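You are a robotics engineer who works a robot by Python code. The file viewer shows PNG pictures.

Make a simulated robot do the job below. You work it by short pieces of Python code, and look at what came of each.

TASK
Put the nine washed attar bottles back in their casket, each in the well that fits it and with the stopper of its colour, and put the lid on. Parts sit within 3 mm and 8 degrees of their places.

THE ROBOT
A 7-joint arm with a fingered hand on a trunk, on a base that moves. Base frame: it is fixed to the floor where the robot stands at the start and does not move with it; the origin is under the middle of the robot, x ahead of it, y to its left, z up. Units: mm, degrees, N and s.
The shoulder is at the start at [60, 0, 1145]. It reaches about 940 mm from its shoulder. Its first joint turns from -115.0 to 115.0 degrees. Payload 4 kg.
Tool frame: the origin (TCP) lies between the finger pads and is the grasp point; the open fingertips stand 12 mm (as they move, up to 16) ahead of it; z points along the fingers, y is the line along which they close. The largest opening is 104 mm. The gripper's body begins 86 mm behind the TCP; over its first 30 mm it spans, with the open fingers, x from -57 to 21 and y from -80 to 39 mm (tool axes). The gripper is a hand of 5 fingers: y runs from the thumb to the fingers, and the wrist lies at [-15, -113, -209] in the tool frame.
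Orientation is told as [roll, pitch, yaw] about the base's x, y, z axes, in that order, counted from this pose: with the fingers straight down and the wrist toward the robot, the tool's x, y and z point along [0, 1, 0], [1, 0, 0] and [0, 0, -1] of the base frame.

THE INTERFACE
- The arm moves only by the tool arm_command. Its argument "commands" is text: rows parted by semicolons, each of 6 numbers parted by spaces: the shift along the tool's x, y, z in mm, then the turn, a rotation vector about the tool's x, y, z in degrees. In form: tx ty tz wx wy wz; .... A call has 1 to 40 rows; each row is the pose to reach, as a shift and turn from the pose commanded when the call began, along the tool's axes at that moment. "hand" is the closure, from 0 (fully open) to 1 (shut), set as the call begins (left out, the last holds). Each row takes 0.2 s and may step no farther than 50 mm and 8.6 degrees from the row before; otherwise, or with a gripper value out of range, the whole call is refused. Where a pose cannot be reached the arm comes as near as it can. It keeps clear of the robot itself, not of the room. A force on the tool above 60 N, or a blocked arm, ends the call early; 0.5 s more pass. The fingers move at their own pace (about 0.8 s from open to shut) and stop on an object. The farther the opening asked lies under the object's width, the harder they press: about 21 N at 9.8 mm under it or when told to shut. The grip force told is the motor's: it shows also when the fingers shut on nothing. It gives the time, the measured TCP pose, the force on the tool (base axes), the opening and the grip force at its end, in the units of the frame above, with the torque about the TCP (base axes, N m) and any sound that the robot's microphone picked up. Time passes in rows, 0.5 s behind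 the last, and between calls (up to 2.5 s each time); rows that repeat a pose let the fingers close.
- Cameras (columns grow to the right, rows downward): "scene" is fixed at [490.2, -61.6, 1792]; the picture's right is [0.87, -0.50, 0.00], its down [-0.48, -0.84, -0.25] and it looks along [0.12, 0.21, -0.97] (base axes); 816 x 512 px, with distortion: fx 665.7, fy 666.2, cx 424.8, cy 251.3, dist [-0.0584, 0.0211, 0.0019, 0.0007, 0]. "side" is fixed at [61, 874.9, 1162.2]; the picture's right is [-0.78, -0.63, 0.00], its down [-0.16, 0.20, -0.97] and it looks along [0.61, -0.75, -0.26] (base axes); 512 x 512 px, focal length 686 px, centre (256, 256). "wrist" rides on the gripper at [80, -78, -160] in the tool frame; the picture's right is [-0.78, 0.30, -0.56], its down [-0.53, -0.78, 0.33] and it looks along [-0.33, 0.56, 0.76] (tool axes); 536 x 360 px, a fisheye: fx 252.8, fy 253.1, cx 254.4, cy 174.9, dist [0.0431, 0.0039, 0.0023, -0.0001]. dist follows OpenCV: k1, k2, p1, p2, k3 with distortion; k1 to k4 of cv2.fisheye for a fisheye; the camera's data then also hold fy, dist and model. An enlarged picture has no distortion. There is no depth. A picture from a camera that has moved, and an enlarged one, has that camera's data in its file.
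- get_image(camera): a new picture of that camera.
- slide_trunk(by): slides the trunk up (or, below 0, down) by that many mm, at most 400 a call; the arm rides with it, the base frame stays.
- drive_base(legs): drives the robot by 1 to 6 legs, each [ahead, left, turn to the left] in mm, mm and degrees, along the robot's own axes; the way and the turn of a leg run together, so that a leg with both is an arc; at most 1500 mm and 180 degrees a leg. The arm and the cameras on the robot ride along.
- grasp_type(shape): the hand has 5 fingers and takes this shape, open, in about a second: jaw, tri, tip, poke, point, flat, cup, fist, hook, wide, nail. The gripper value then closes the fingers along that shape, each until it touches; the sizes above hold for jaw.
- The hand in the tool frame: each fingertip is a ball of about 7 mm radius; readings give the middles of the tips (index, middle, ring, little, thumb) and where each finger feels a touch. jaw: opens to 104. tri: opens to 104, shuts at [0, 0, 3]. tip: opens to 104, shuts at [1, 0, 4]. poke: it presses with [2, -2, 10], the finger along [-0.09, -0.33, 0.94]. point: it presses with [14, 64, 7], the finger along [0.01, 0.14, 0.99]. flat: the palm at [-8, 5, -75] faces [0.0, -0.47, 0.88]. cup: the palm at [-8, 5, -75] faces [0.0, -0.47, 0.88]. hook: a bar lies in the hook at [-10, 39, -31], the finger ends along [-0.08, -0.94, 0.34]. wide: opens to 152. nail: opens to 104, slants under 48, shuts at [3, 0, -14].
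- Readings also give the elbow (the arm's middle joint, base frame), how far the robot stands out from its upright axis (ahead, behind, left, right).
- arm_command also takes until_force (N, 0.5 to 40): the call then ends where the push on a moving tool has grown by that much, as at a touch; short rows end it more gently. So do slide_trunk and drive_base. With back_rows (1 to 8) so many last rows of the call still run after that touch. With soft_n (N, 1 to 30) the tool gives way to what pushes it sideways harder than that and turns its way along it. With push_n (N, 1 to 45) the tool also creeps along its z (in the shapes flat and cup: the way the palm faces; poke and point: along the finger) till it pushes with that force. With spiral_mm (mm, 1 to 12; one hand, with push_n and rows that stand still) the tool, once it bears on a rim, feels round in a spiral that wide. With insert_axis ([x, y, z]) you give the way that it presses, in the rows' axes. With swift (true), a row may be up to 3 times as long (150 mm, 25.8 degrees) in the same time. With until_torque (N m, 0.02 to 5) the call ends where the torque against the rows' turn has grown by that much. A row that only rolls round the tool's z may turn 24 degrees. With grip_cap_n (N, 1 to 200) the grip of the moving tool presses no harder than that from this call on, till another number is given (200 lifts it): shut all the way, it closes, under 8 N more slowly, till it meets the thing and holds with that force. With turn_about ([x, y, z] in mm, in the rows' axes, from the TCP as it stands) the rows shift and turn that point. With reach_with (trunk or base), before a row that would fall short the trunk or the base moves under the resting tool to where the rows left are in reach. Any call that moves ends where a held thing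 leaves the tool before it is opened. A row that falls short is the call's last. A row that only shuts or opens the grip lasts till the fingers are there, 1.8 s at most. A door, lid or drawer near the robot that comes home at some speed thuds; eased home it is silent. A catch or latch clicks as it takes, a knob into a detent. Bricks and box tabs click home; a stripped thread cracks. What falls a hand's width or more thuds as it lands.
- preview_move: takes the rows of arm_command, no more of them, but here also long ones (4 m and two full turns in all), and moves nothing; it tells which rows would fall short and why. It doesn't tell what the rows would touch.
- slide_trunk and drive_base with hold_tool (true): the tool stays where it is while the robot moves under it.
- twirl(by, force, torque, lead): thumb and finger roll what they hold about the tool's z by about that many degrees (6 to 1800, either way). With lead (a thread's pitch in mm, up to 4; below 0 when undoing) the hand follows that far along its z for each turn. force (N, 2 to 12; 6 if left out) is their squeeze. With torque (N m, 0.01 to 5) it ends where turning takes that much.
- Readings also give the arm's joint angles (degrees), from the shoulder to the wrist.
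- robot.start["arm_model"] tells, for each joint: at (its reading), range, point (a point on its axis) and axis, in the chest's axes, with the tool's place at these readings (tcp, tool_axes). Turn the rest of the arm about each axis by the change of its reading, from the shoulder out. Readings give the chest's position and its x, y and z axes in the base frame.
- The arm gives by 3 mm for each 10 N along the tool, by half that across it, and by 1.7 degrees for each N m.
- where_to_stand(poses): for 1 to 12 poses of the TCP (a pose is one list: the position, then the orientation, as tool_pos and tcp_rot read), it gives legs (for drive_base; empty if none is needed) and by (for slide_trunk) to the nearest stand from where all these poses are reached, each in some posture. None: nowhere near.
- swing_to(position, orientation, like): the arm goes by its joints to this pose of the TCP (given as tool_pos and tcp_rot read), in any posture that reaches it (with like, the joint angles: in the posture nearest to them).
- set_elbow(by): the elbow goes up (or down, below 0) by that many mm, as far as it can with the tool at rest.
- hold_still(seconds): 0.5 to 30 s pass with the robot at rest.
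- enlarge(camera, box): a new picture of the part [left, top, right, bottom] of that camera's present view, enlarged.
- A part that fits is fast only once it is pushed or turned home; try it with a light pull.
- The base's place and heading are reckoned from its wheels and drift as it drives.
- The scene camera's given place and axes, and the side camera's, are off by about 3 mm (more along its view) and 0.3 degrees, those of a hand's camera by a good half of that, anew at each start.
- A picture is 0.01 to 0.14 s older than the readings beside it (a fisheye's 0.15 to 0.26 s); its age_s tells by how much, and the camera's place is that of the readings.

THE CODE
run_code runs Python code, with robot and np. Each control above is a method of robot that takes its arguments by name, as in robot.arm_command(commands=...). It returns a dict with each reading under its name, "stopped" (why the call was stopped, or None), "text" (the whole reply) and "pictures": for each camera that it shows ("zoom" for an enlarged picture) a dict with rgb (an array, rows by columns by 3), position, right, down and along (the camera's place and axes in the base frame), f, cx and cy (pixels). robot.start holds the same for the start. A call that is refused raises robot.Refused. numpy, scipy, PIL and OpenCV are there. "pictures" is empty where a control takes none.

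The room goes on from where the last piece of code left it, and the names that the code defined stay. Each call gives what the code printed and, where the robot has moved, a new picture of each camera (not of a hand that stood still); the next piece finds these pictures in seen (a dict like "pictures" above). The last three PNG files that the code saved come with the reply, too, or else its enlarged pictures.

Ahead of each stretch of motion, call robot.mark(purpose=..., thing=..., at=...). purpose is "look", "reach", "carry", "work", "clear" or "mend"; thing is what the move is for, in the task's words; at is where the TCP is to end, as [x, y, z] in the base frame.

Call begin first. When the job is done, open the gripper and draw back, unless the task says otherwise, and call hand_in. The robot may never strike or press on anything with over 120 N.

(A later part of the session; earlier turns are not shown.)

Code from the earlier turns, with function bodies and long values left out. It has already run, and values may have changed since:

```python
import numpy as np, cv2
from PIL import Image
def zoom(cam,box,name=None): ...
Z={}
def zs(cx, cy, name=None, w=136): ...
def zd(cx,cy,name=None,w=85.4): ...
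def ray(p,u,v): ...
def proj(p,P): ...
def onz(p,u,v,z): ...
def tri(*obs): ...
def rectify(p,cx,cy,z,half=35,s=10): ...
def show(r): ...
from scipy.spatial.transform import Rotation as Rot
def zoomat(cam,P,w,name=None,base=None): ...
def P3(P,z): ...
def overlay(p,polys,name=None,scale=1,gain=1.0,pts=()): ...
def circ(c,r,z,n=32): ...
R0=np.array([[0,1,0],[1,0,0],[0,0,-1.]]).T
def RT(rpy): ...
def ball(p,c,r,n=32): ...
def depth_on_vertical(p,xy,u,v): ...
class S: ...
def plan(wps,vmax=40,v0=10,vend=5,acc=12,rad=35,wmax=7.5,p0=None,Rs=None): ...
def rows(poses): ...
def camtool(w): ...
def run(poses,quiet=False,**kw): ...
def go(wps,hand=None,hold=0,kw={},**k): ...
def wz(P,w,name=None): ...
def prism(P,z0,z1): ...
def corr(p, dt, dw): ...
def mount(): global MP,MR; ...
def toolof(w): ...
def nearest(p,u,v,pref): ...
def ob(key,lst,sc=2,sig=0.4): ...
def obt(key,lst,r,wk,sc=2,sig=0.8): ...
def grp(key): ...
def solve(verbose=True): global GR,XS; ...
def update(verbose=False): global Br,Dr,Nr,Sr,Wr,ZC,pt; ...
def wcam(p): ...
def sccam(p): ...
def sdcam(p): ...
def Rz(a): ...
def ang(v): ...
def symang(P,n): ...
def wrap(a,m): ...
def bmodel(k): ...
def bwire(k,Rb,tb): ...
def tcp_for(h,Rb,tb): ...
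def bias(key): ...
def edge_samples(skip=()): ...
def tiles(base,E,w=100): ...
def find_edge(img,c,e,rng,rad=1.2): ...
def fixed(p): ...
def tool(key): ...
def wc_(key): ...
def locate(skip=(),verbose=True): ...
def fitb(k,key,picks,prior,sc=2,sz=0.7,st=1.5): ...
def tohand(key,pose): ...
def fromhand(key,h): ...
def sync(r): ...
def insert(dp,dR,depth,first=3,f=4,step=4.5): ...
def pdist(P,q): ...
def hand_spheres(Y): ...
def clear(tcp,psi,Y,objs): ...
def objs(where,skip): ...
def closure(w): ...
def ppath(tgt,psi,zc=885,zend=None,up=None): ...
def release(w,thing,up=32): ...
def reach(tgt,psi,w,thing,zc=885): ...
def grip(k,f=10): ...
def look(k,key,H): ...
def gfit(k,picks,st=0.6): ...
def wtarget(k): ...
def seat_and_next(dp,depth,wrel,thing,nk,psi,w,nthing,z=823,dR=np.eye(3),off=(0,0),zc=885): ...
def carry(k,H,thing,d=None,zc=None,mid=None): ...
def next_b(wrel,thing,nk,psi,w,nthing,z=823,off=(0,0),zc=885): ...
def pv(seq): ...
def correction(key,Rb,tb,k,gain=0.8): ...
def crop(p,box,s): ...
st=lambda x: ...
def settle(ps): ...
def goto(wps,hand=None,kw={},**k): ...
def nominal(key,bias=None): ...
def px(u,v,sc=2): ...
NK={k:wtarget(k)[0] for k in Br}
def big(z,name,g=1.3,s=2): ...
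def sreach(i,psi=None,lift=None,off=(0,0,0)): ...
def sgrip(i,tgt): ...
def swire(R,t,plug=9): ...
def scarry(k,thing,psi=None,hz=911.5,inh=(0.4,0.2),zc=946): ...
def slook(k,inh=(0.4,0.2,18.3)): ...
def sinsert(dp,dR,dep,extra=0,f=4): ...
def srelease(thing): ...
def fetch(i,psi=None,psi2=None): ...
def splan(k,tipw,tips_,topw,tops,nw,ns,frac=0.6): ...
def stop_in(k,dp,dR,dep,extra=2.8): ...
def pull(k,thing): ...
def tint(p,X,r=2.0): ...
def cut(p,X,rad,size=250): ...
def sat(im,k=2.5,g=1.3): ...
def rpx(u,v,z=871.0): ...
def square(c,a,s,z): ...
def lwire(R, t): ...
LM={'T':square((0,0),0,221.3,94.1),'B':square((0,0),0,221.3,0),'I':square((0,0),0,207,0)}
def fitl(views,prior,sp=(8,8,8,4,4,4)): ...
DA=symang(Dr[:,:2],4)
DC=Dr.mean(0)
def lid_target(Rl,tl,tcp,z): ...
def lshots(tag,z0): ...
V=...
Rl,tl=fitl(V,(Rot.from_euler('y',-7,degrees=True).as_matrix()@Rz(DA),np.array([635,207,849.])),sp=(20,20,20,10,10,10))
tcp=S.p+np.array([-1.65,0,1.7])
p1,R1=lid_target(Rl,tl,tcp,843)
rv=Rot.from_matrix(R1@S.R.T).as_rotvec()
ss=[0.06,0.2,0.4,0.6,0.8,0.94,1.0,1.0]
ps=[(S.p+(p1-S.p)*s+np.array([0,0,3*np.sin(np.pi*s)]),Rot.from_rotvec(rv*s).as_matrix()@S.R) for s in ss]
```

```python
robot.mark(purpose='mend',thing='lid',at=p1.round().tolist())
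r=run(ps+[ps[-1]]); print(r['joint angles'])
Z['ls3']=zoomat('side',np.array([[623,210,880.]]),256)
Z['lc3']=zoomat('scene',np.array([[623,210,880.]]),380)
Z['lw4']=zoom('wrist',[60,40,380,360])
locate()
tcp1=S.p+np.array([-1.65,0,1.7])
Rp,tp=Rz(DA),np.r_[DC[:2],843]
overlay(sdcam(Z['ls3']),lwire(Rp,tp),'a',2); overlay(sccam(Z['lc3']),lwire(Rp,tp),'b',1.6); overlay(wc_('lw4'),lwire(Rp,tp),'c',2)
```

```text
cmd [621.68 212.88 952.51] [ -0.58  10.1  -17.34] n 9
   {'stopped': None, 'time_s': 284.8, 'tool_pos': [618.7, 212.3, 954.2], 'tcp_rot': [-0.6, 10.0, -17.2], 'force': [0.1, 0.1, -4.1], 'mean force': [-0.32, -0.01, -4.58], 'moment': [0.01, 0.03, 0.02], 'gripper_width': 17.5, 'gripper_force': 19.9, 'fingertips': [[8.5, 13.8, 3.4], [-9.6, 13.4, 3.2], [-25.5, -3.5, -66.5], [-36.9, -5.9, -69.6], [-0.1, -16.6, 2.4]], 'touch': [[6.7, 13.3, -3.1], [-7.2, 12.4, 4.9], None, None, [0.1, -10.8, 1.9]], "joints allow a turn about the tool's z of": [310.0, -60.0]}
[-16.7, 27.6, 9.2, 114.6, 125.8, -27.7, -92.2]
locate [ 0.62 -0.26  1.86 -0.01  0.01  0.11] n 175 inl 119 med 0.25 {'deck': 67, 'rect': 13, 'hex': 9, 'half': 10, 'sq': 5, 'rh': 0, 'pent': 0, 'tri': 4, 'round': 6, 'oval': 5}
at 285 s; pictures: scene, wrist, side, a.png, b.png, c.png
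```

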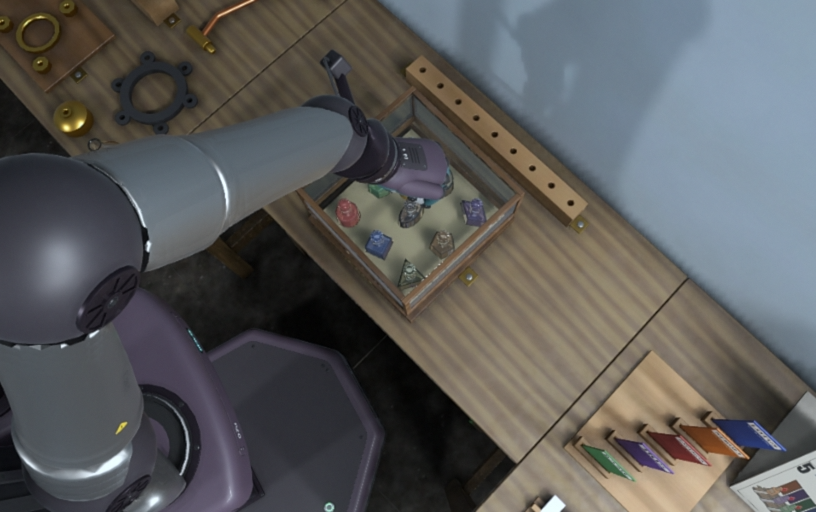

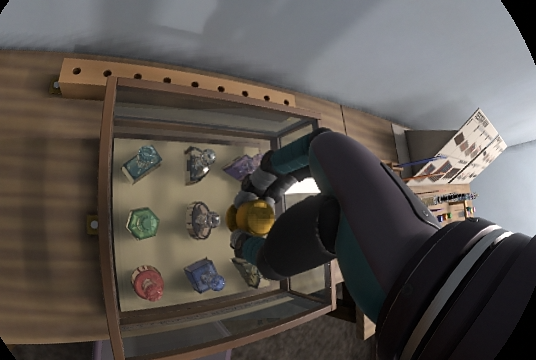

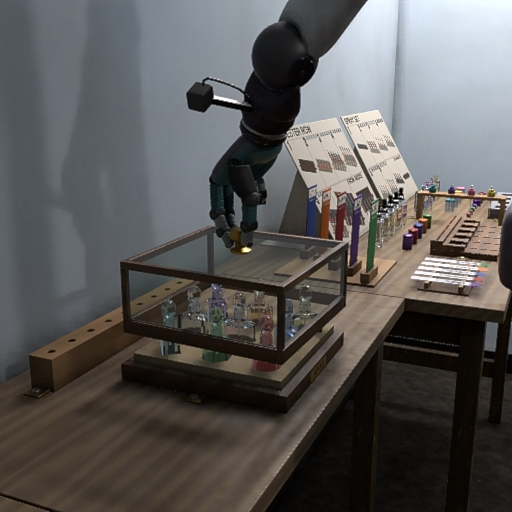

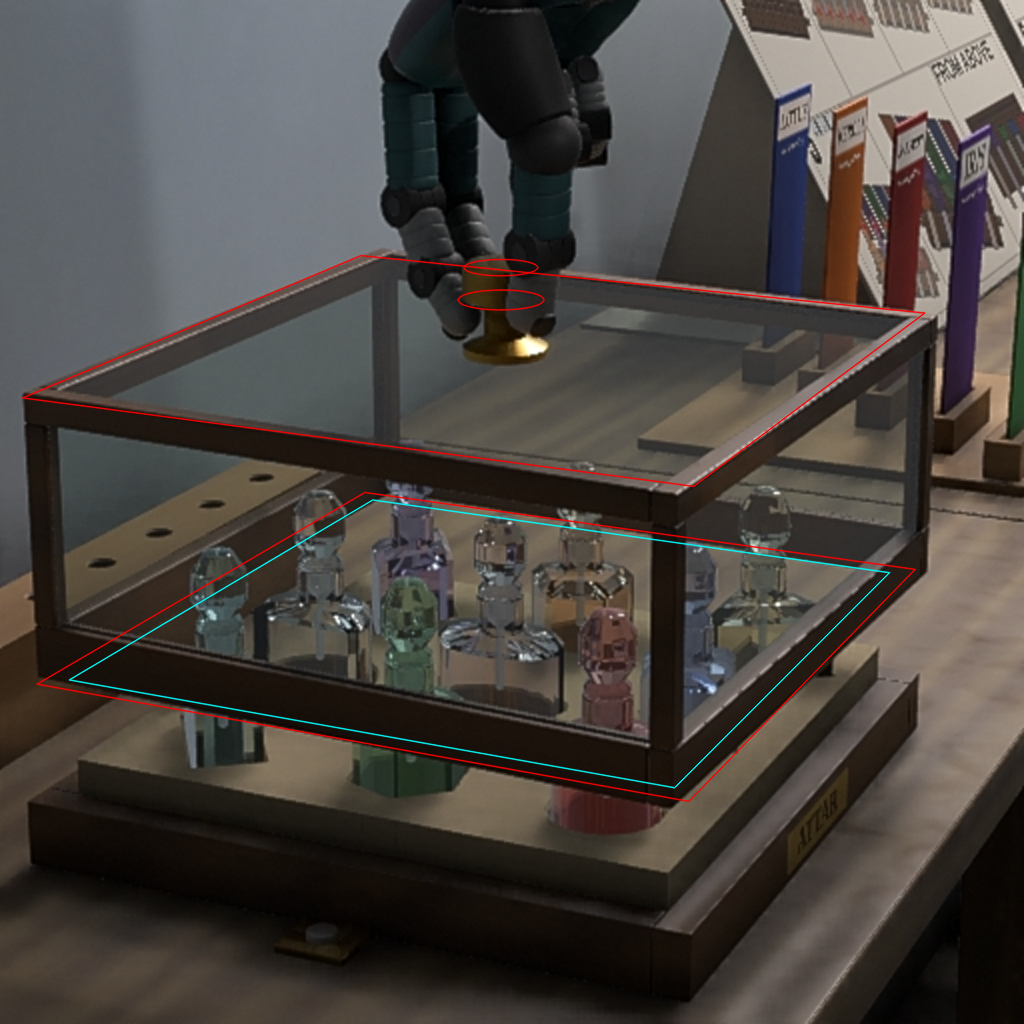

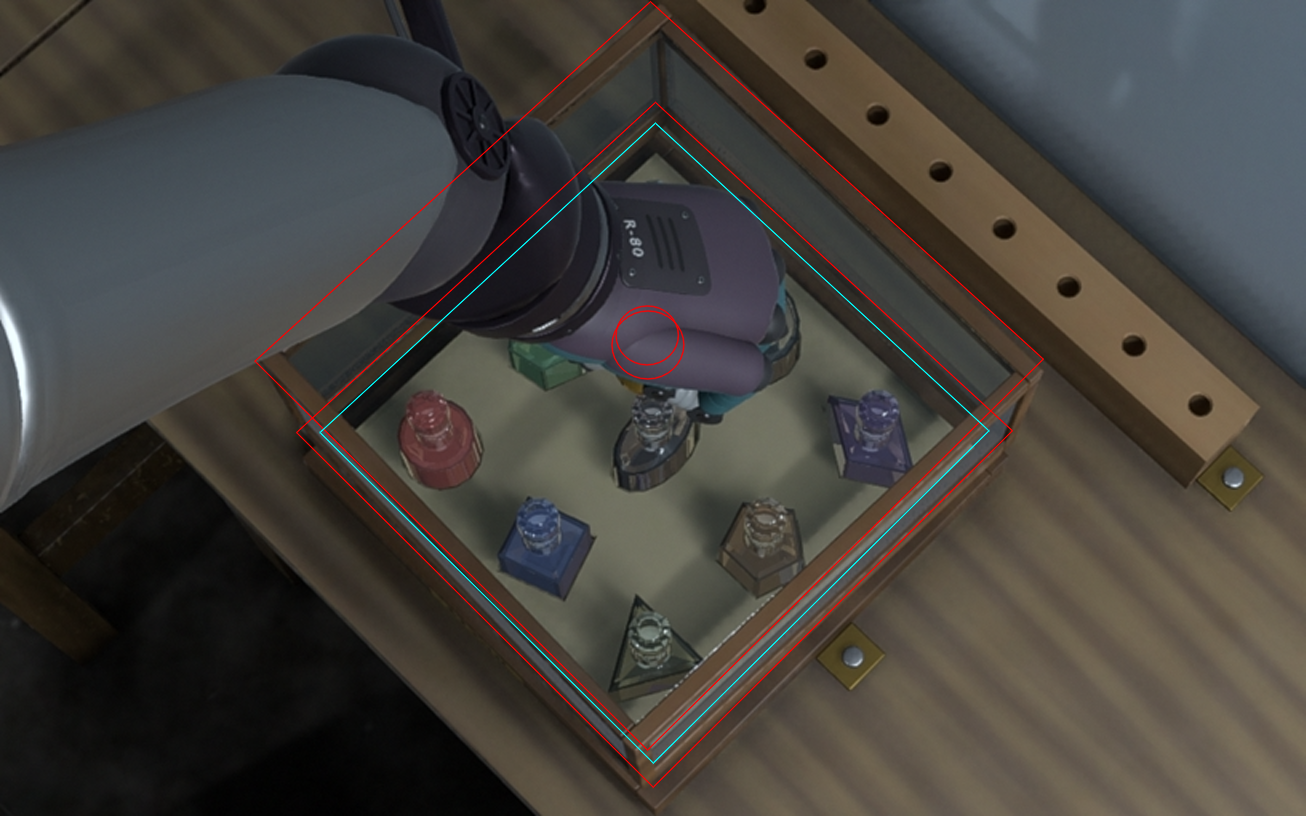

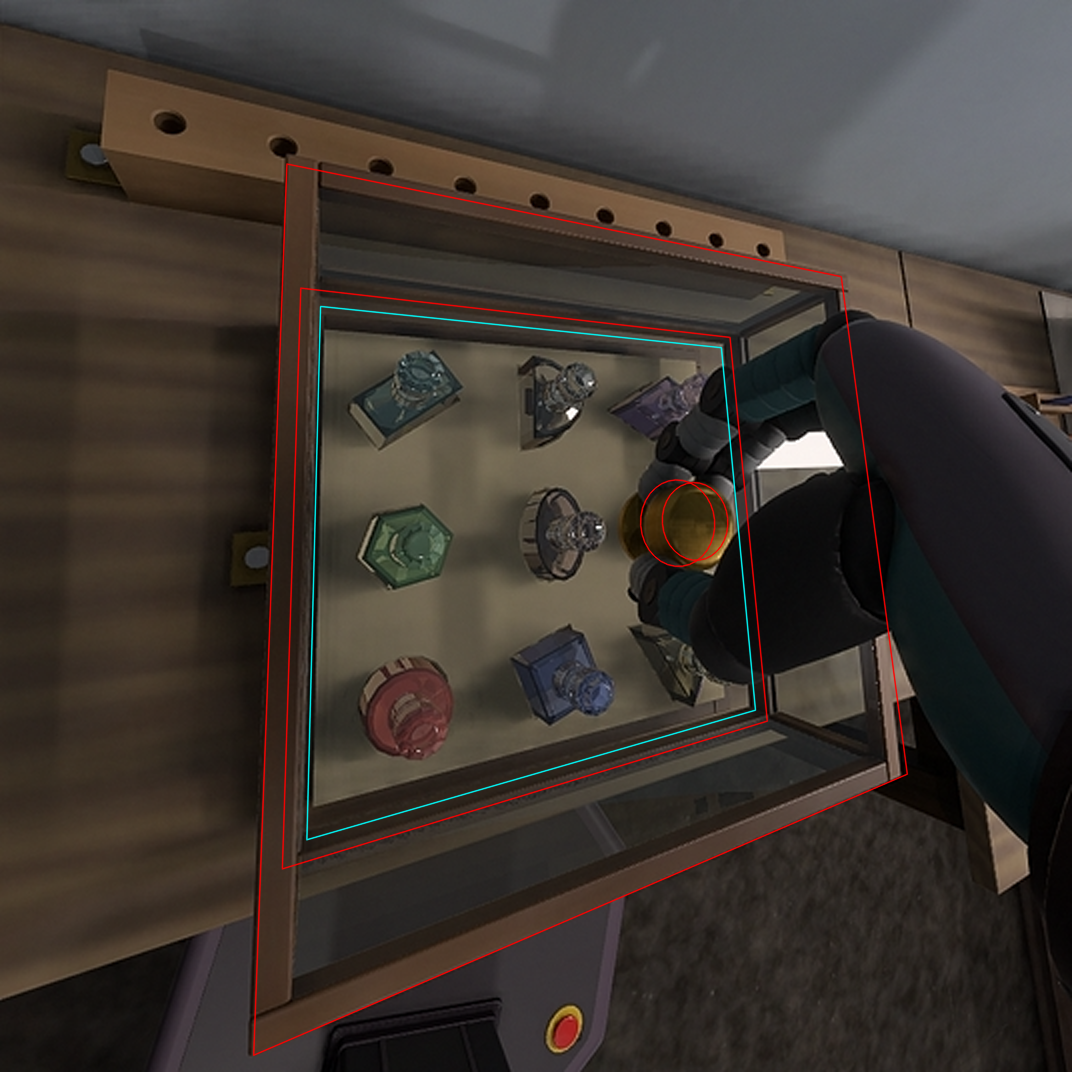

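```python
V=[(sdcam(Z['ls3']),2,[('T',23,395),('T',386,249),('T',937,316),('T',681,493),('B',38,680),('B',678,801),('B',927,571)]),
   (sccam(Z['lc3']),1.6,[('T',1043,372)]),
   (wc_('lw4'),2,[('T',288,155),('T',847,287),('T',903,774),('T',248,1050)])]
Rl,tl=fitl(V,(Rz(DA-2),np.array([623,208,843.])),sp=(20,20,20,10,10,10))
def mosaic(items,name,cols=3,size=420):
    ims=[cv2.resize(i,(size,int(size*i.shape[0]/i.shape[1])),interpolation=cv2.INTER_AREA) for i in items]
    H=max(i.shape[0] for i in ims); ims=[np.pad(i,((0,H-i.shape[0]),(0,0),(0,0))) for i in ims]
    while len(ims)%cols: ims.append(np.zeros_like(ims[0]))
    Image.fromarray(np.vstack([np.hstack(ims[i:i+cols]) for i in range(0,len(ims),cols)])).save(name+'.png')
Bc=LM['B']@Rl.T+tl; Tc=LM['T']@Rl.T+tl
bs=robot.get_image(camera='side')['pictures']['side']; bc=robot.get_image(camera='scene')['pictures']['scene']
CS=[zoomat('side',q[None],64,base=bs) for q in (Bc[1],Bc[0],Bc[3],Tc[1],Tc[0],Tc[3])]
mosaic([overlay(sdcam(z),lwire(Rl,tl),gain=1.6) for z in CS],'a',size=512)
CC=[zoomat('scene',q[None],102,base=bc) for q in (Tc[0],Tc[1],Tc[2],Tc[3])]
mosaic([overlay(sccam(z),lwire(Rl,tl),gain=1.6) for z in CC],'b',cols=2,size=816)
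overlay(wc_('lw4'),lwire(Rl,tl),'c',2,gain=1.4)
```

```text
lid [622.8  209.45 842.96] [-0.01 -0.32 -1.42] res [ 0.63 -0.63 -4.55  1.35 -1.34  0.13  1.14 -0.87  0.09 -0.71  0.31  1.02 -1.77  0.74 -0.36 -0.58  3.84  1.91  0.39 -1.16  0.28  4.55 -1.08 -0.37]
at 285 s; pictures: a.png, b.png, c.png
```

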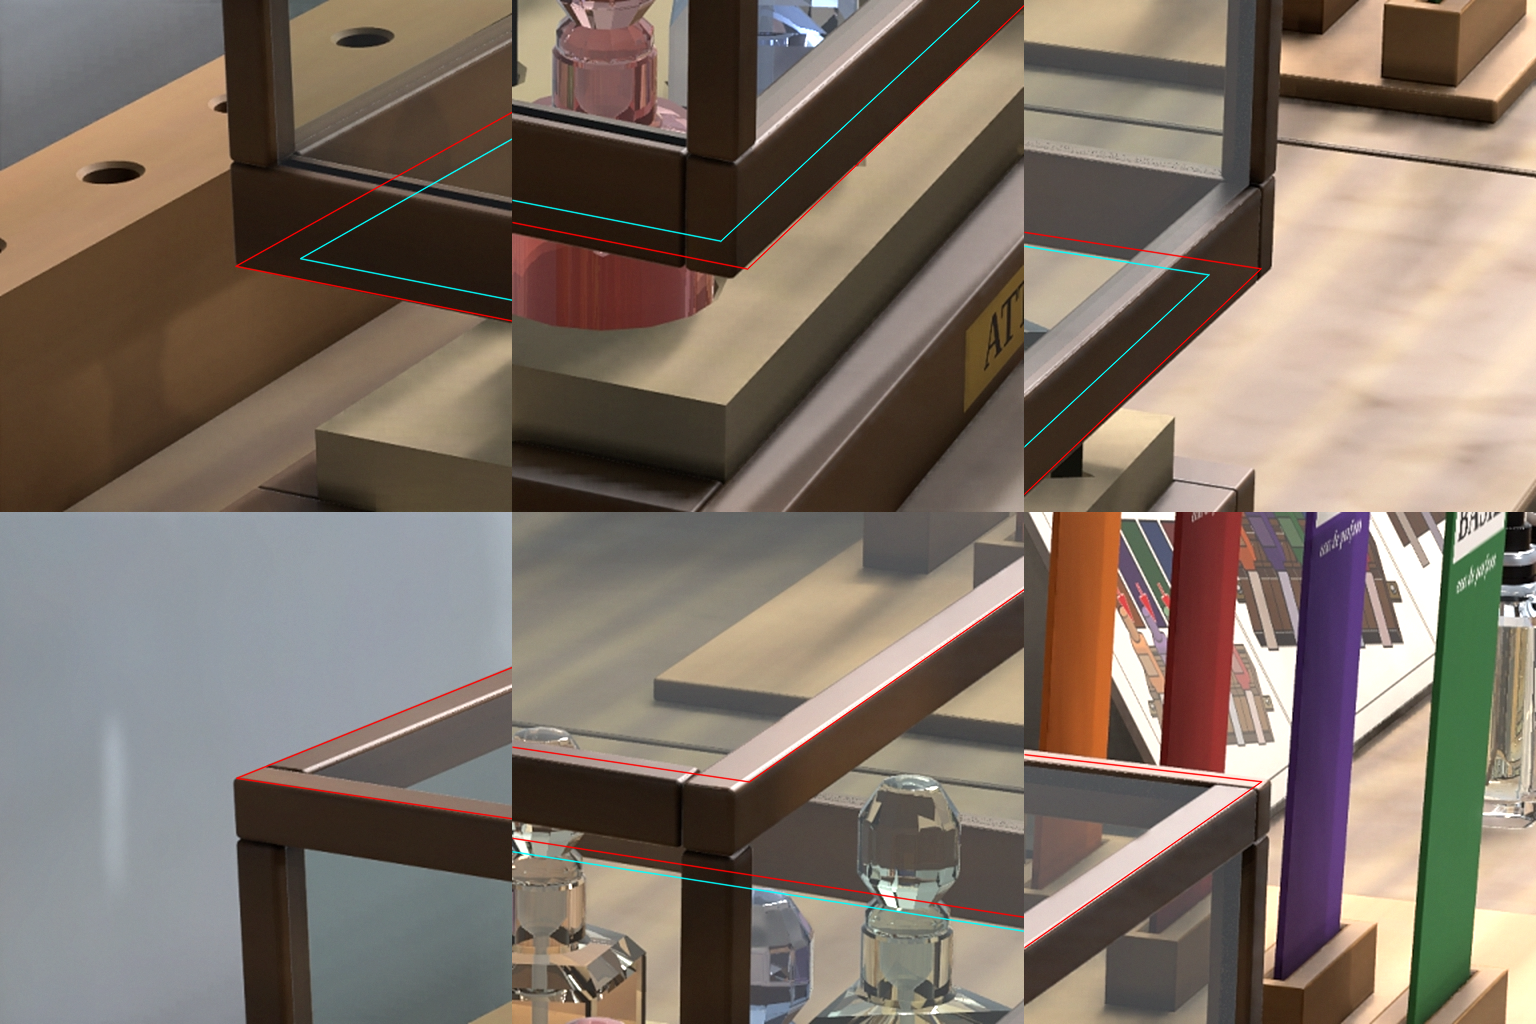

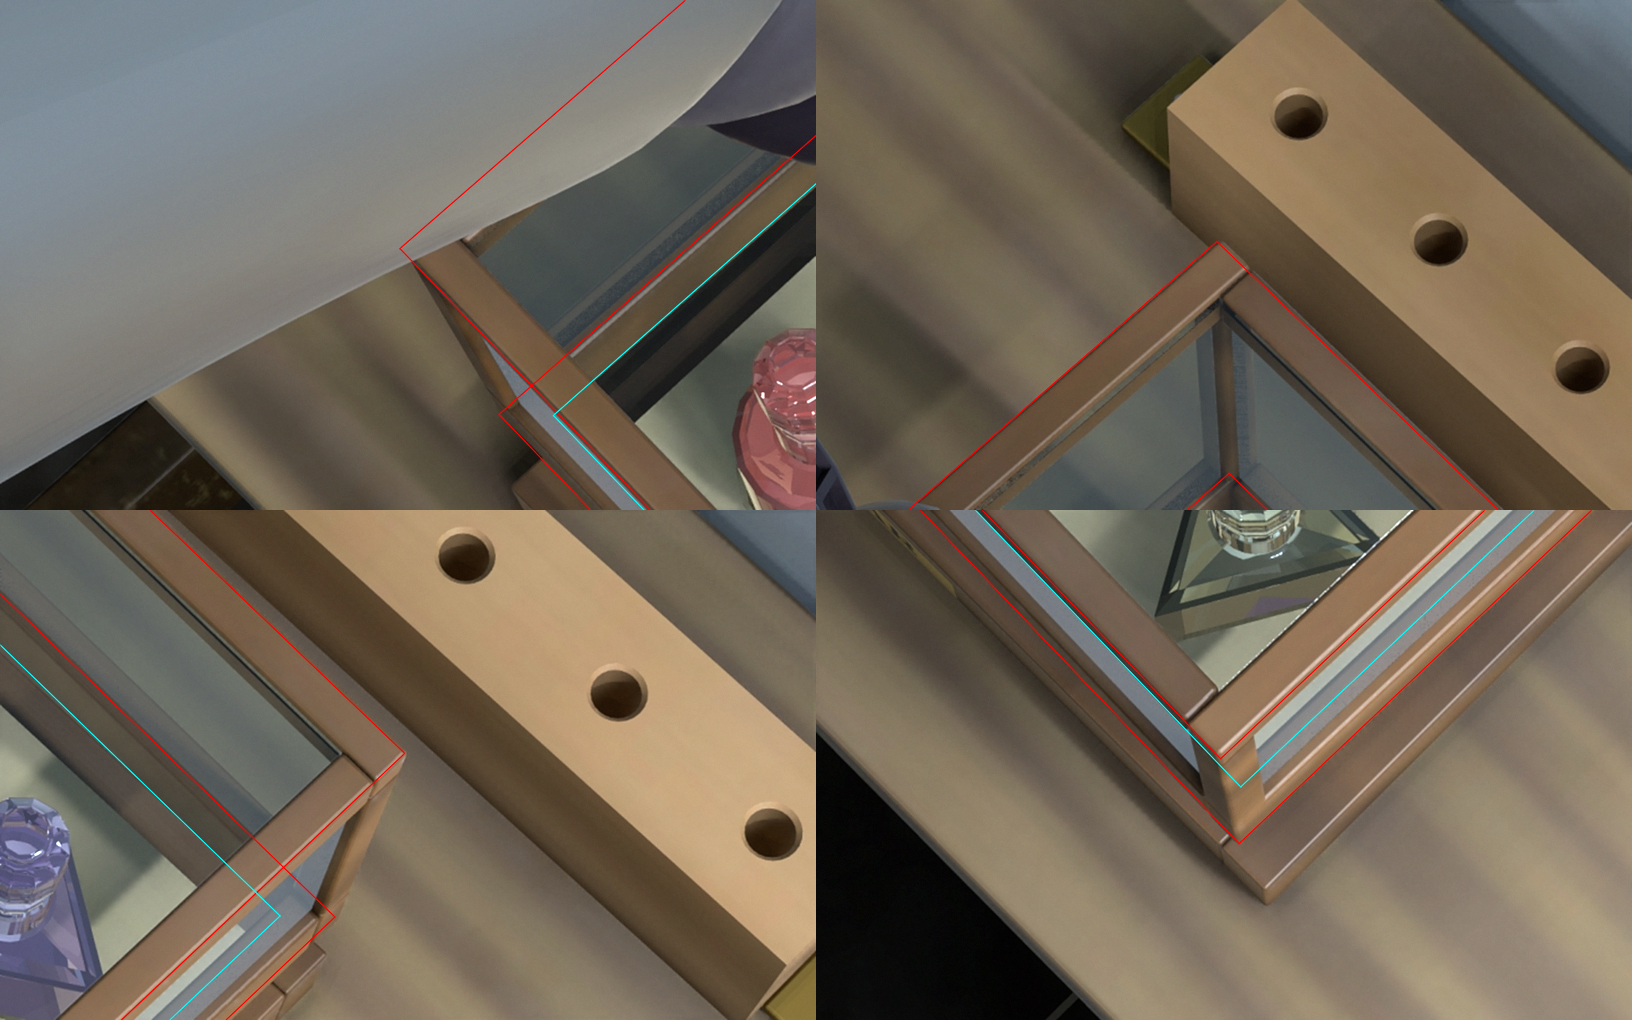

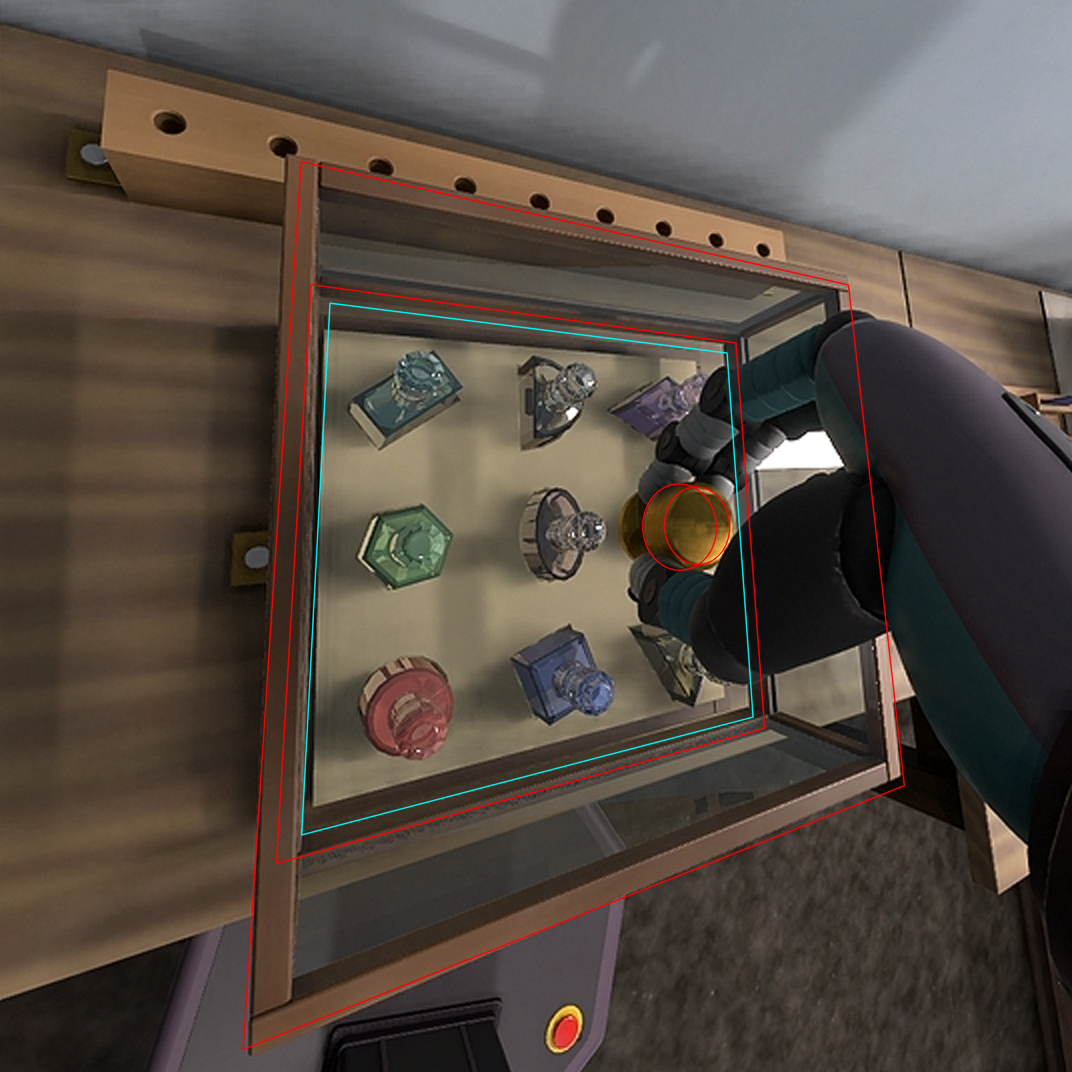

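```python
r=robot.hold_still(seconds=1.0); print({k:r.get(k) for k in ('time_s','tool_pos','tcp_rot','mean force','force','moment','gripper_width','fingertips','touch')})
Z['lw5']=zoom('wrist',[60,40,380,360]); locate()
bs=robot.get_image(camera='side')['pictures']['side']; bc=robot.get_image(camera='scene')['pictures']['scene']
CS=[zoomat('side',q[None],64,base=bs) for q in (Bc[1],Bc[0],Bc[3],Tc[1],Tc[0],Tc[3])]
mosaic([overlay(sdcam(z),lwire(Rl,tl),gain=1.6) for z in CS],'a',size=512)
CC=[zoomat('scene',q[None],102,base=bc) for q in (Tc[0],Tc[1],Tc[2],Tc[3])]
mosaic([overlay(sccam(z),lwire(Rl,tl),gain=1.6) for z in CC],'b',cols=2,size=816)
overlay(wc_('lw5'),lwire(Rl,tl),'c',2,gain=1.4)
```

```text
{'time_s': 285.8, 'tool_pos': [619.1, 212.4, 954.4], 'tcp_rot': [-0.5, 10.0, -17.2], 'mean force': [0.03, -0.05, -4.39], 'force': [0.8, 0.8, -4.9], 'moment': [0.04, 0.02, 0.0], 'gripper_width': 17.1, 'fingertips': [[8.5, 13.8, 3.4], [-9.6, 13.4, 3.2], [-25.5, -3.5, -66.5], [-36.9, -5.9, -69.6], [0.5, -15.0, 1.3]], 'touch': [[7.4, 14.7, 1.0], [-6.8, 11.4, 5.1], None, None, [-0.1, -10.2, 0.5]]}
locate [ 0.48 -0.14  1.13 -0.02 -0.   -0.06] n 147 inl 105 med 0.26 {'deck': 58, 'rect': 11, 'hex': 9, 'half': 13, 'sq': 3, 'rh': 1, 'pent': 0, 'tri': 0, 'round': 7, 'oval': 3}
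at 286 s; pictures: scene, wrist, side, a.png, b.png, c.png
```

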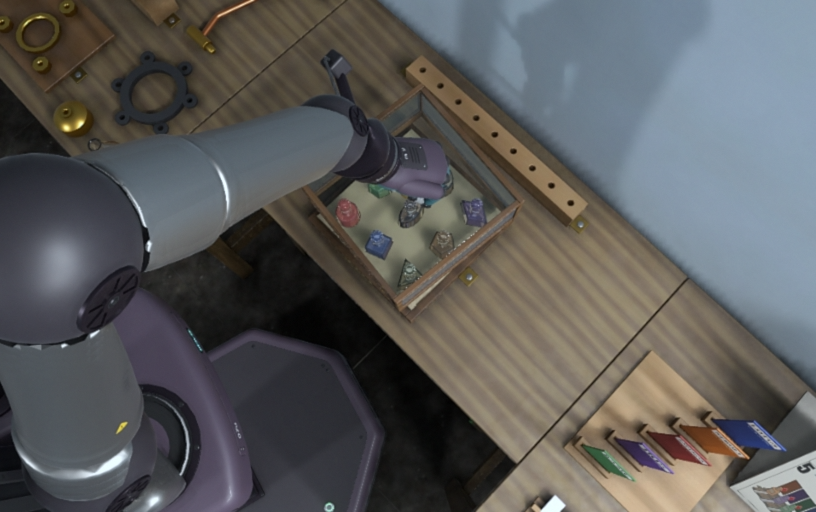

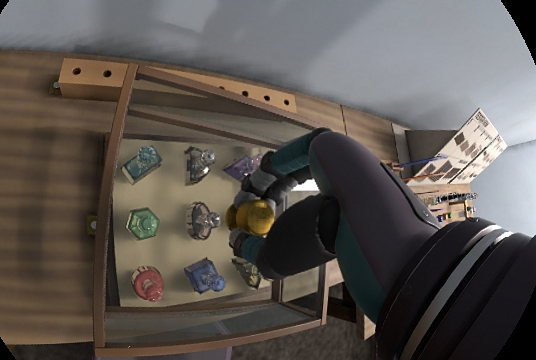

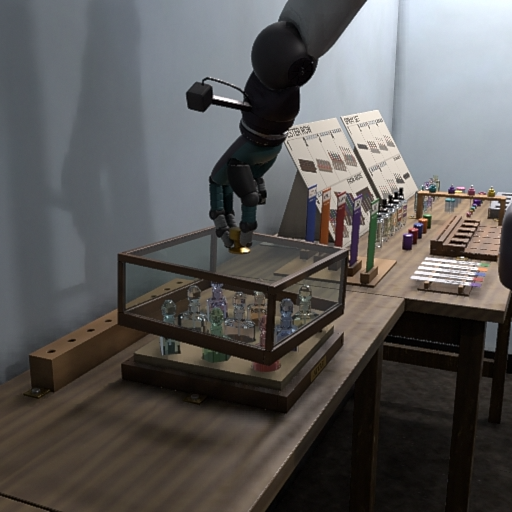

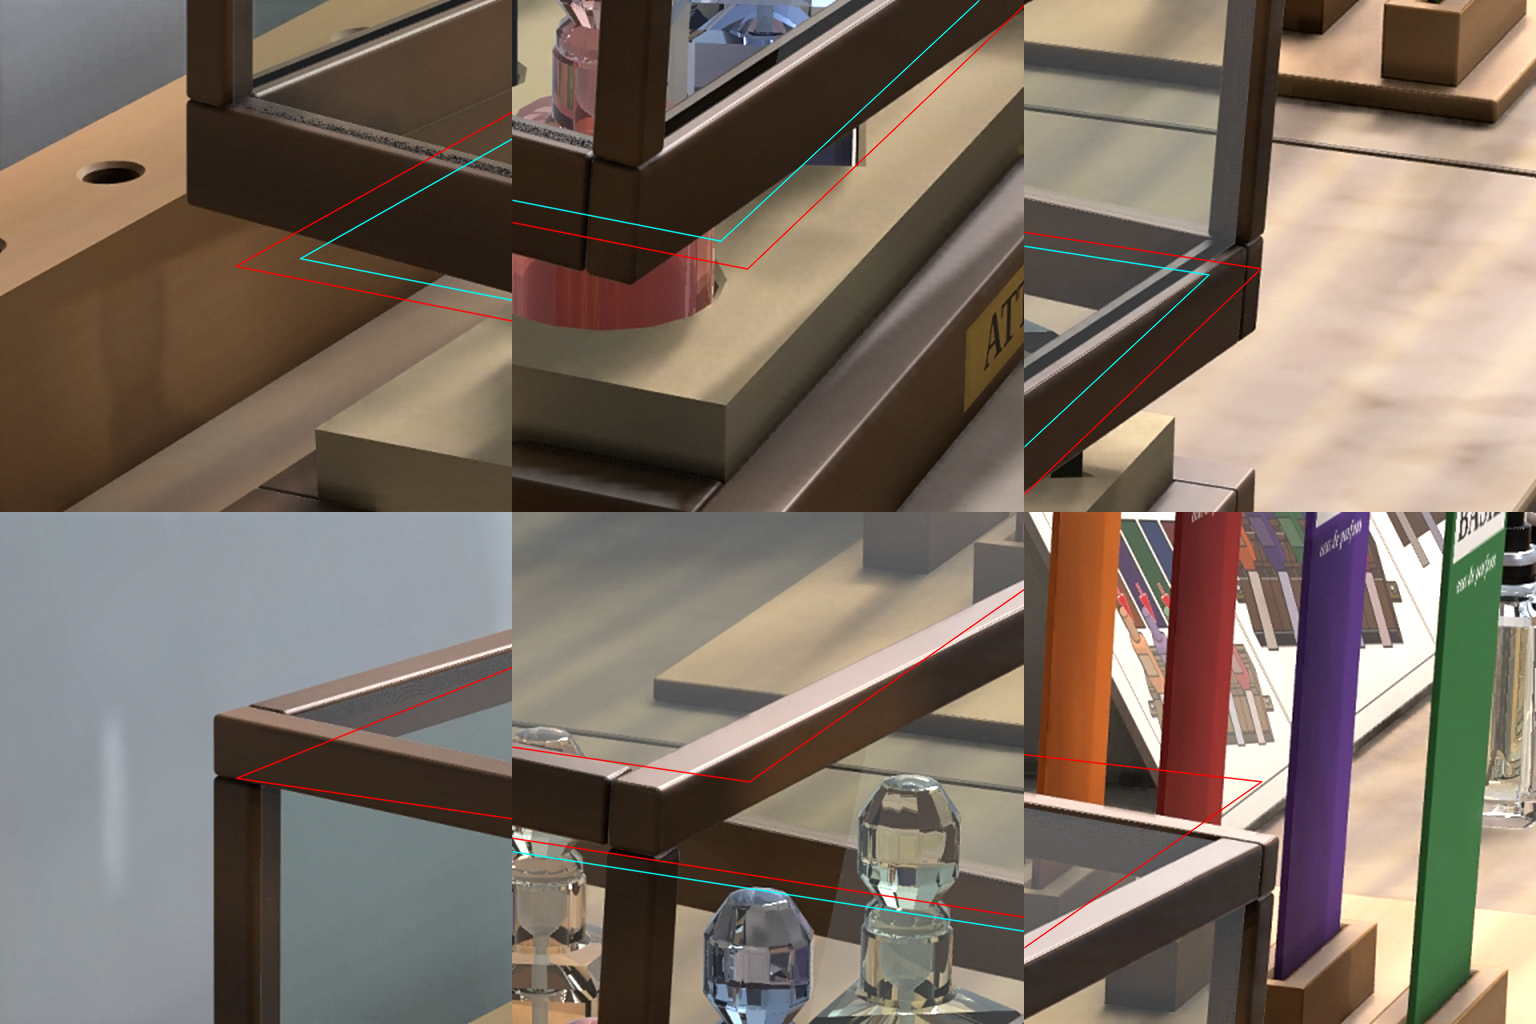

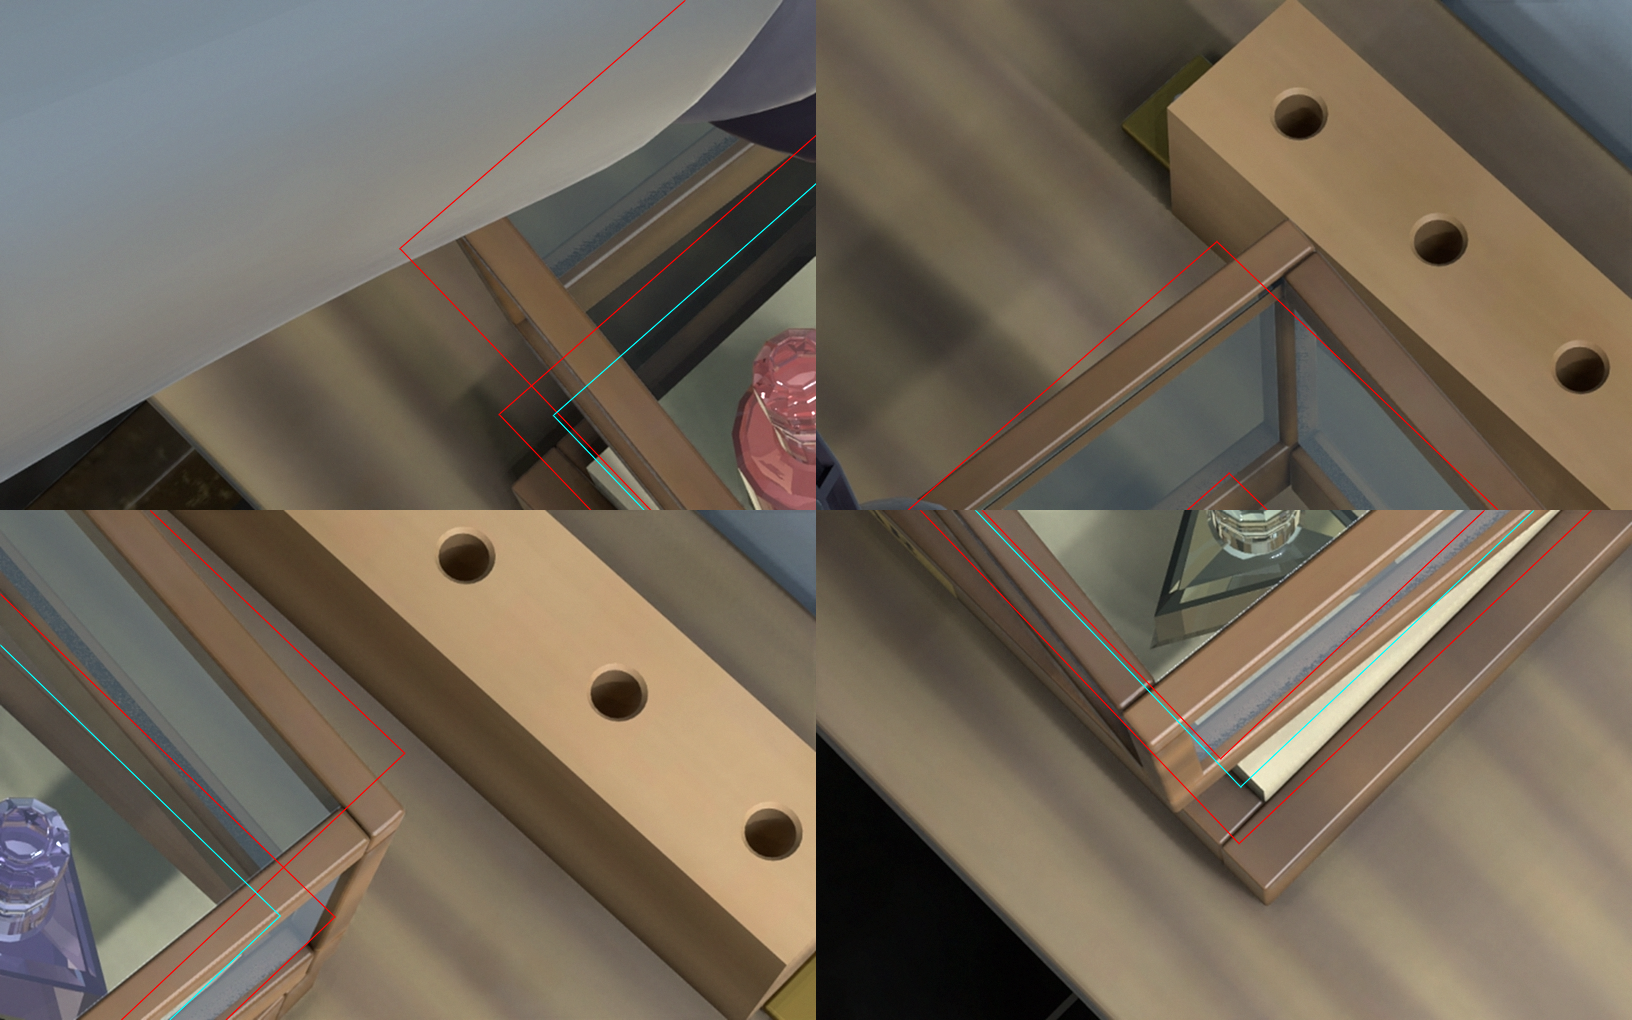

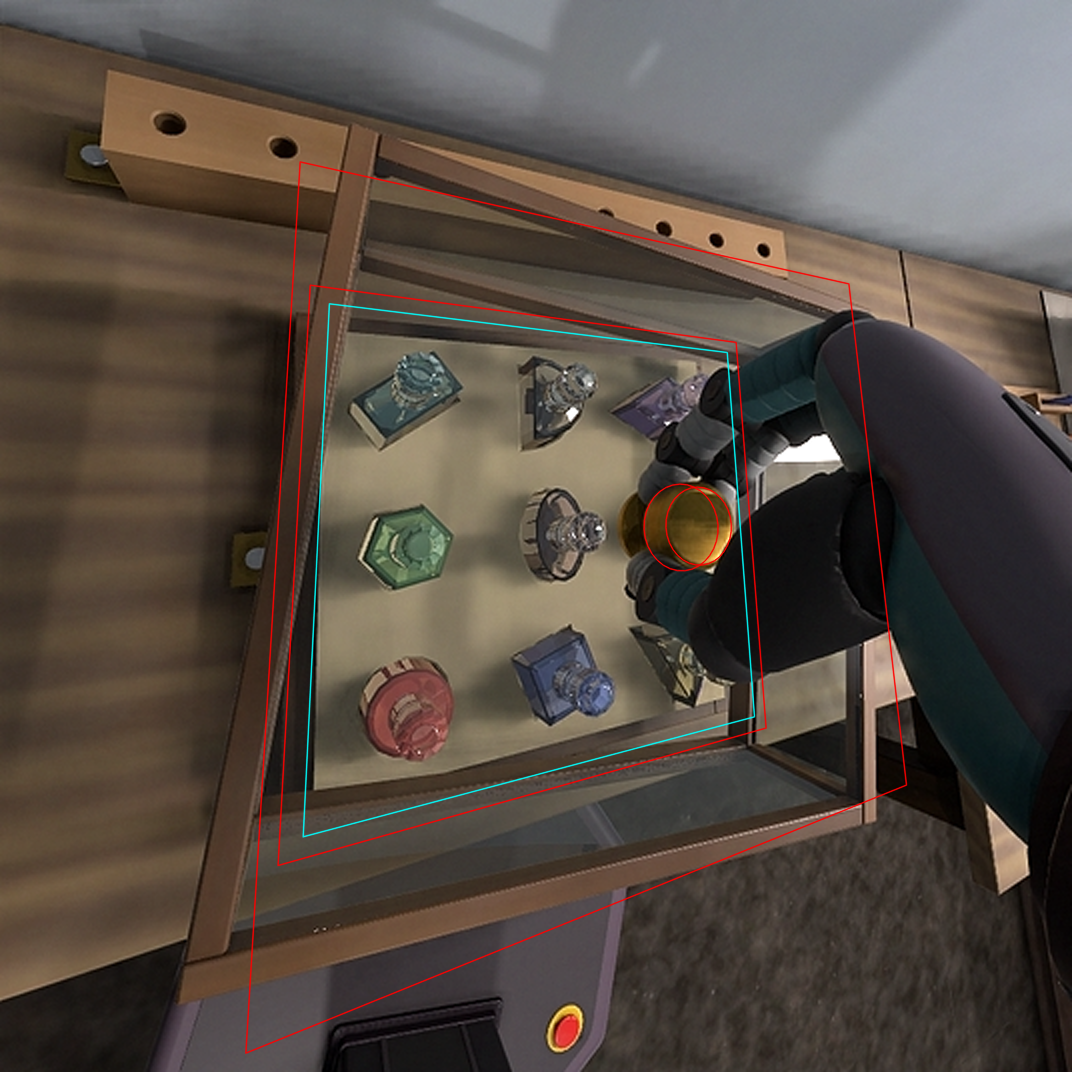

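```python
def snap(tag):
    Z['s'+tag]=zoom('side',[100,190,380,470]); Z['c'+tag]=zoom('scene',[230,80,630,330])
    return Z['s'+tag]
KEYS=('time_s','tool_pos','tcp_rot','mean force','moment','gripper_width','gripper_force','fingertips','touch')
ims=[snap('q0')['rgb']]
for i in (1,2):
    r=robot.hold_still(seconds=0.5); print({k:r.get(k) for k in KEYS}); ims.append(snap('q%d'%i)['rgb'])
mosaic(ims,'a',size=512)
mosaic([Z['cq%d'%i]['rgb'] for i in range(3)],'b',size=600)
zoomat('side',np.array([[620,212,955.]]),60,'c');
```

```text
{'time_s': 286.3, 'tool_pos': [619.1, 212.4, 954.4], 'tcp_rot': [-0.6, 10.0, -17.2], 'mean force': [0.33, -0.19, -4.76], 'moment': [0.0, 0.02, -0.01], 'gripper_width': 16.9, 'gripper_force': 20.0, 'fingertips': [[8.5, 13.8, 3.4], [-9.6, 13.4, 3.2], [-25.5, -3.5, -66.5], [-36.9, -5.9, -69.6], [0.9, -15.0, 2.0]], 'touch': [[6.8, 15.0, 0.5], [-7.0, 12.4, 4.9], None, None, [-0.6, -10.0, 1.6]]}
{'time_s': 286.8, 'tool_pos': [619.1, 212.4, 954.4], 'tcp_rot': [-0.6, 10.0, -17.2], 'mean force': [0.46, -0.14, -4.33], 'moment': [-0.04, 0.05, -0.01], 'gripper_width': 17.4, 'gripper_force': 20.2, 'fingertips': [[8.5, 13.8, 3.4], [-9.2, 14.0, 2.5], [-25.5, -3.5, -66.5], [-36.9, -5.9, -69.6], [-0.8, -15.2, 1.7]], 'touch': [[6.5, 13.0, -0.1], [-7.6, 11.7, 5.0], None, None, [-1.4, -10.3, 1.3]]}
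at 287 s; pictures: scene, wrist, side, a.png, b.png, c.png
```

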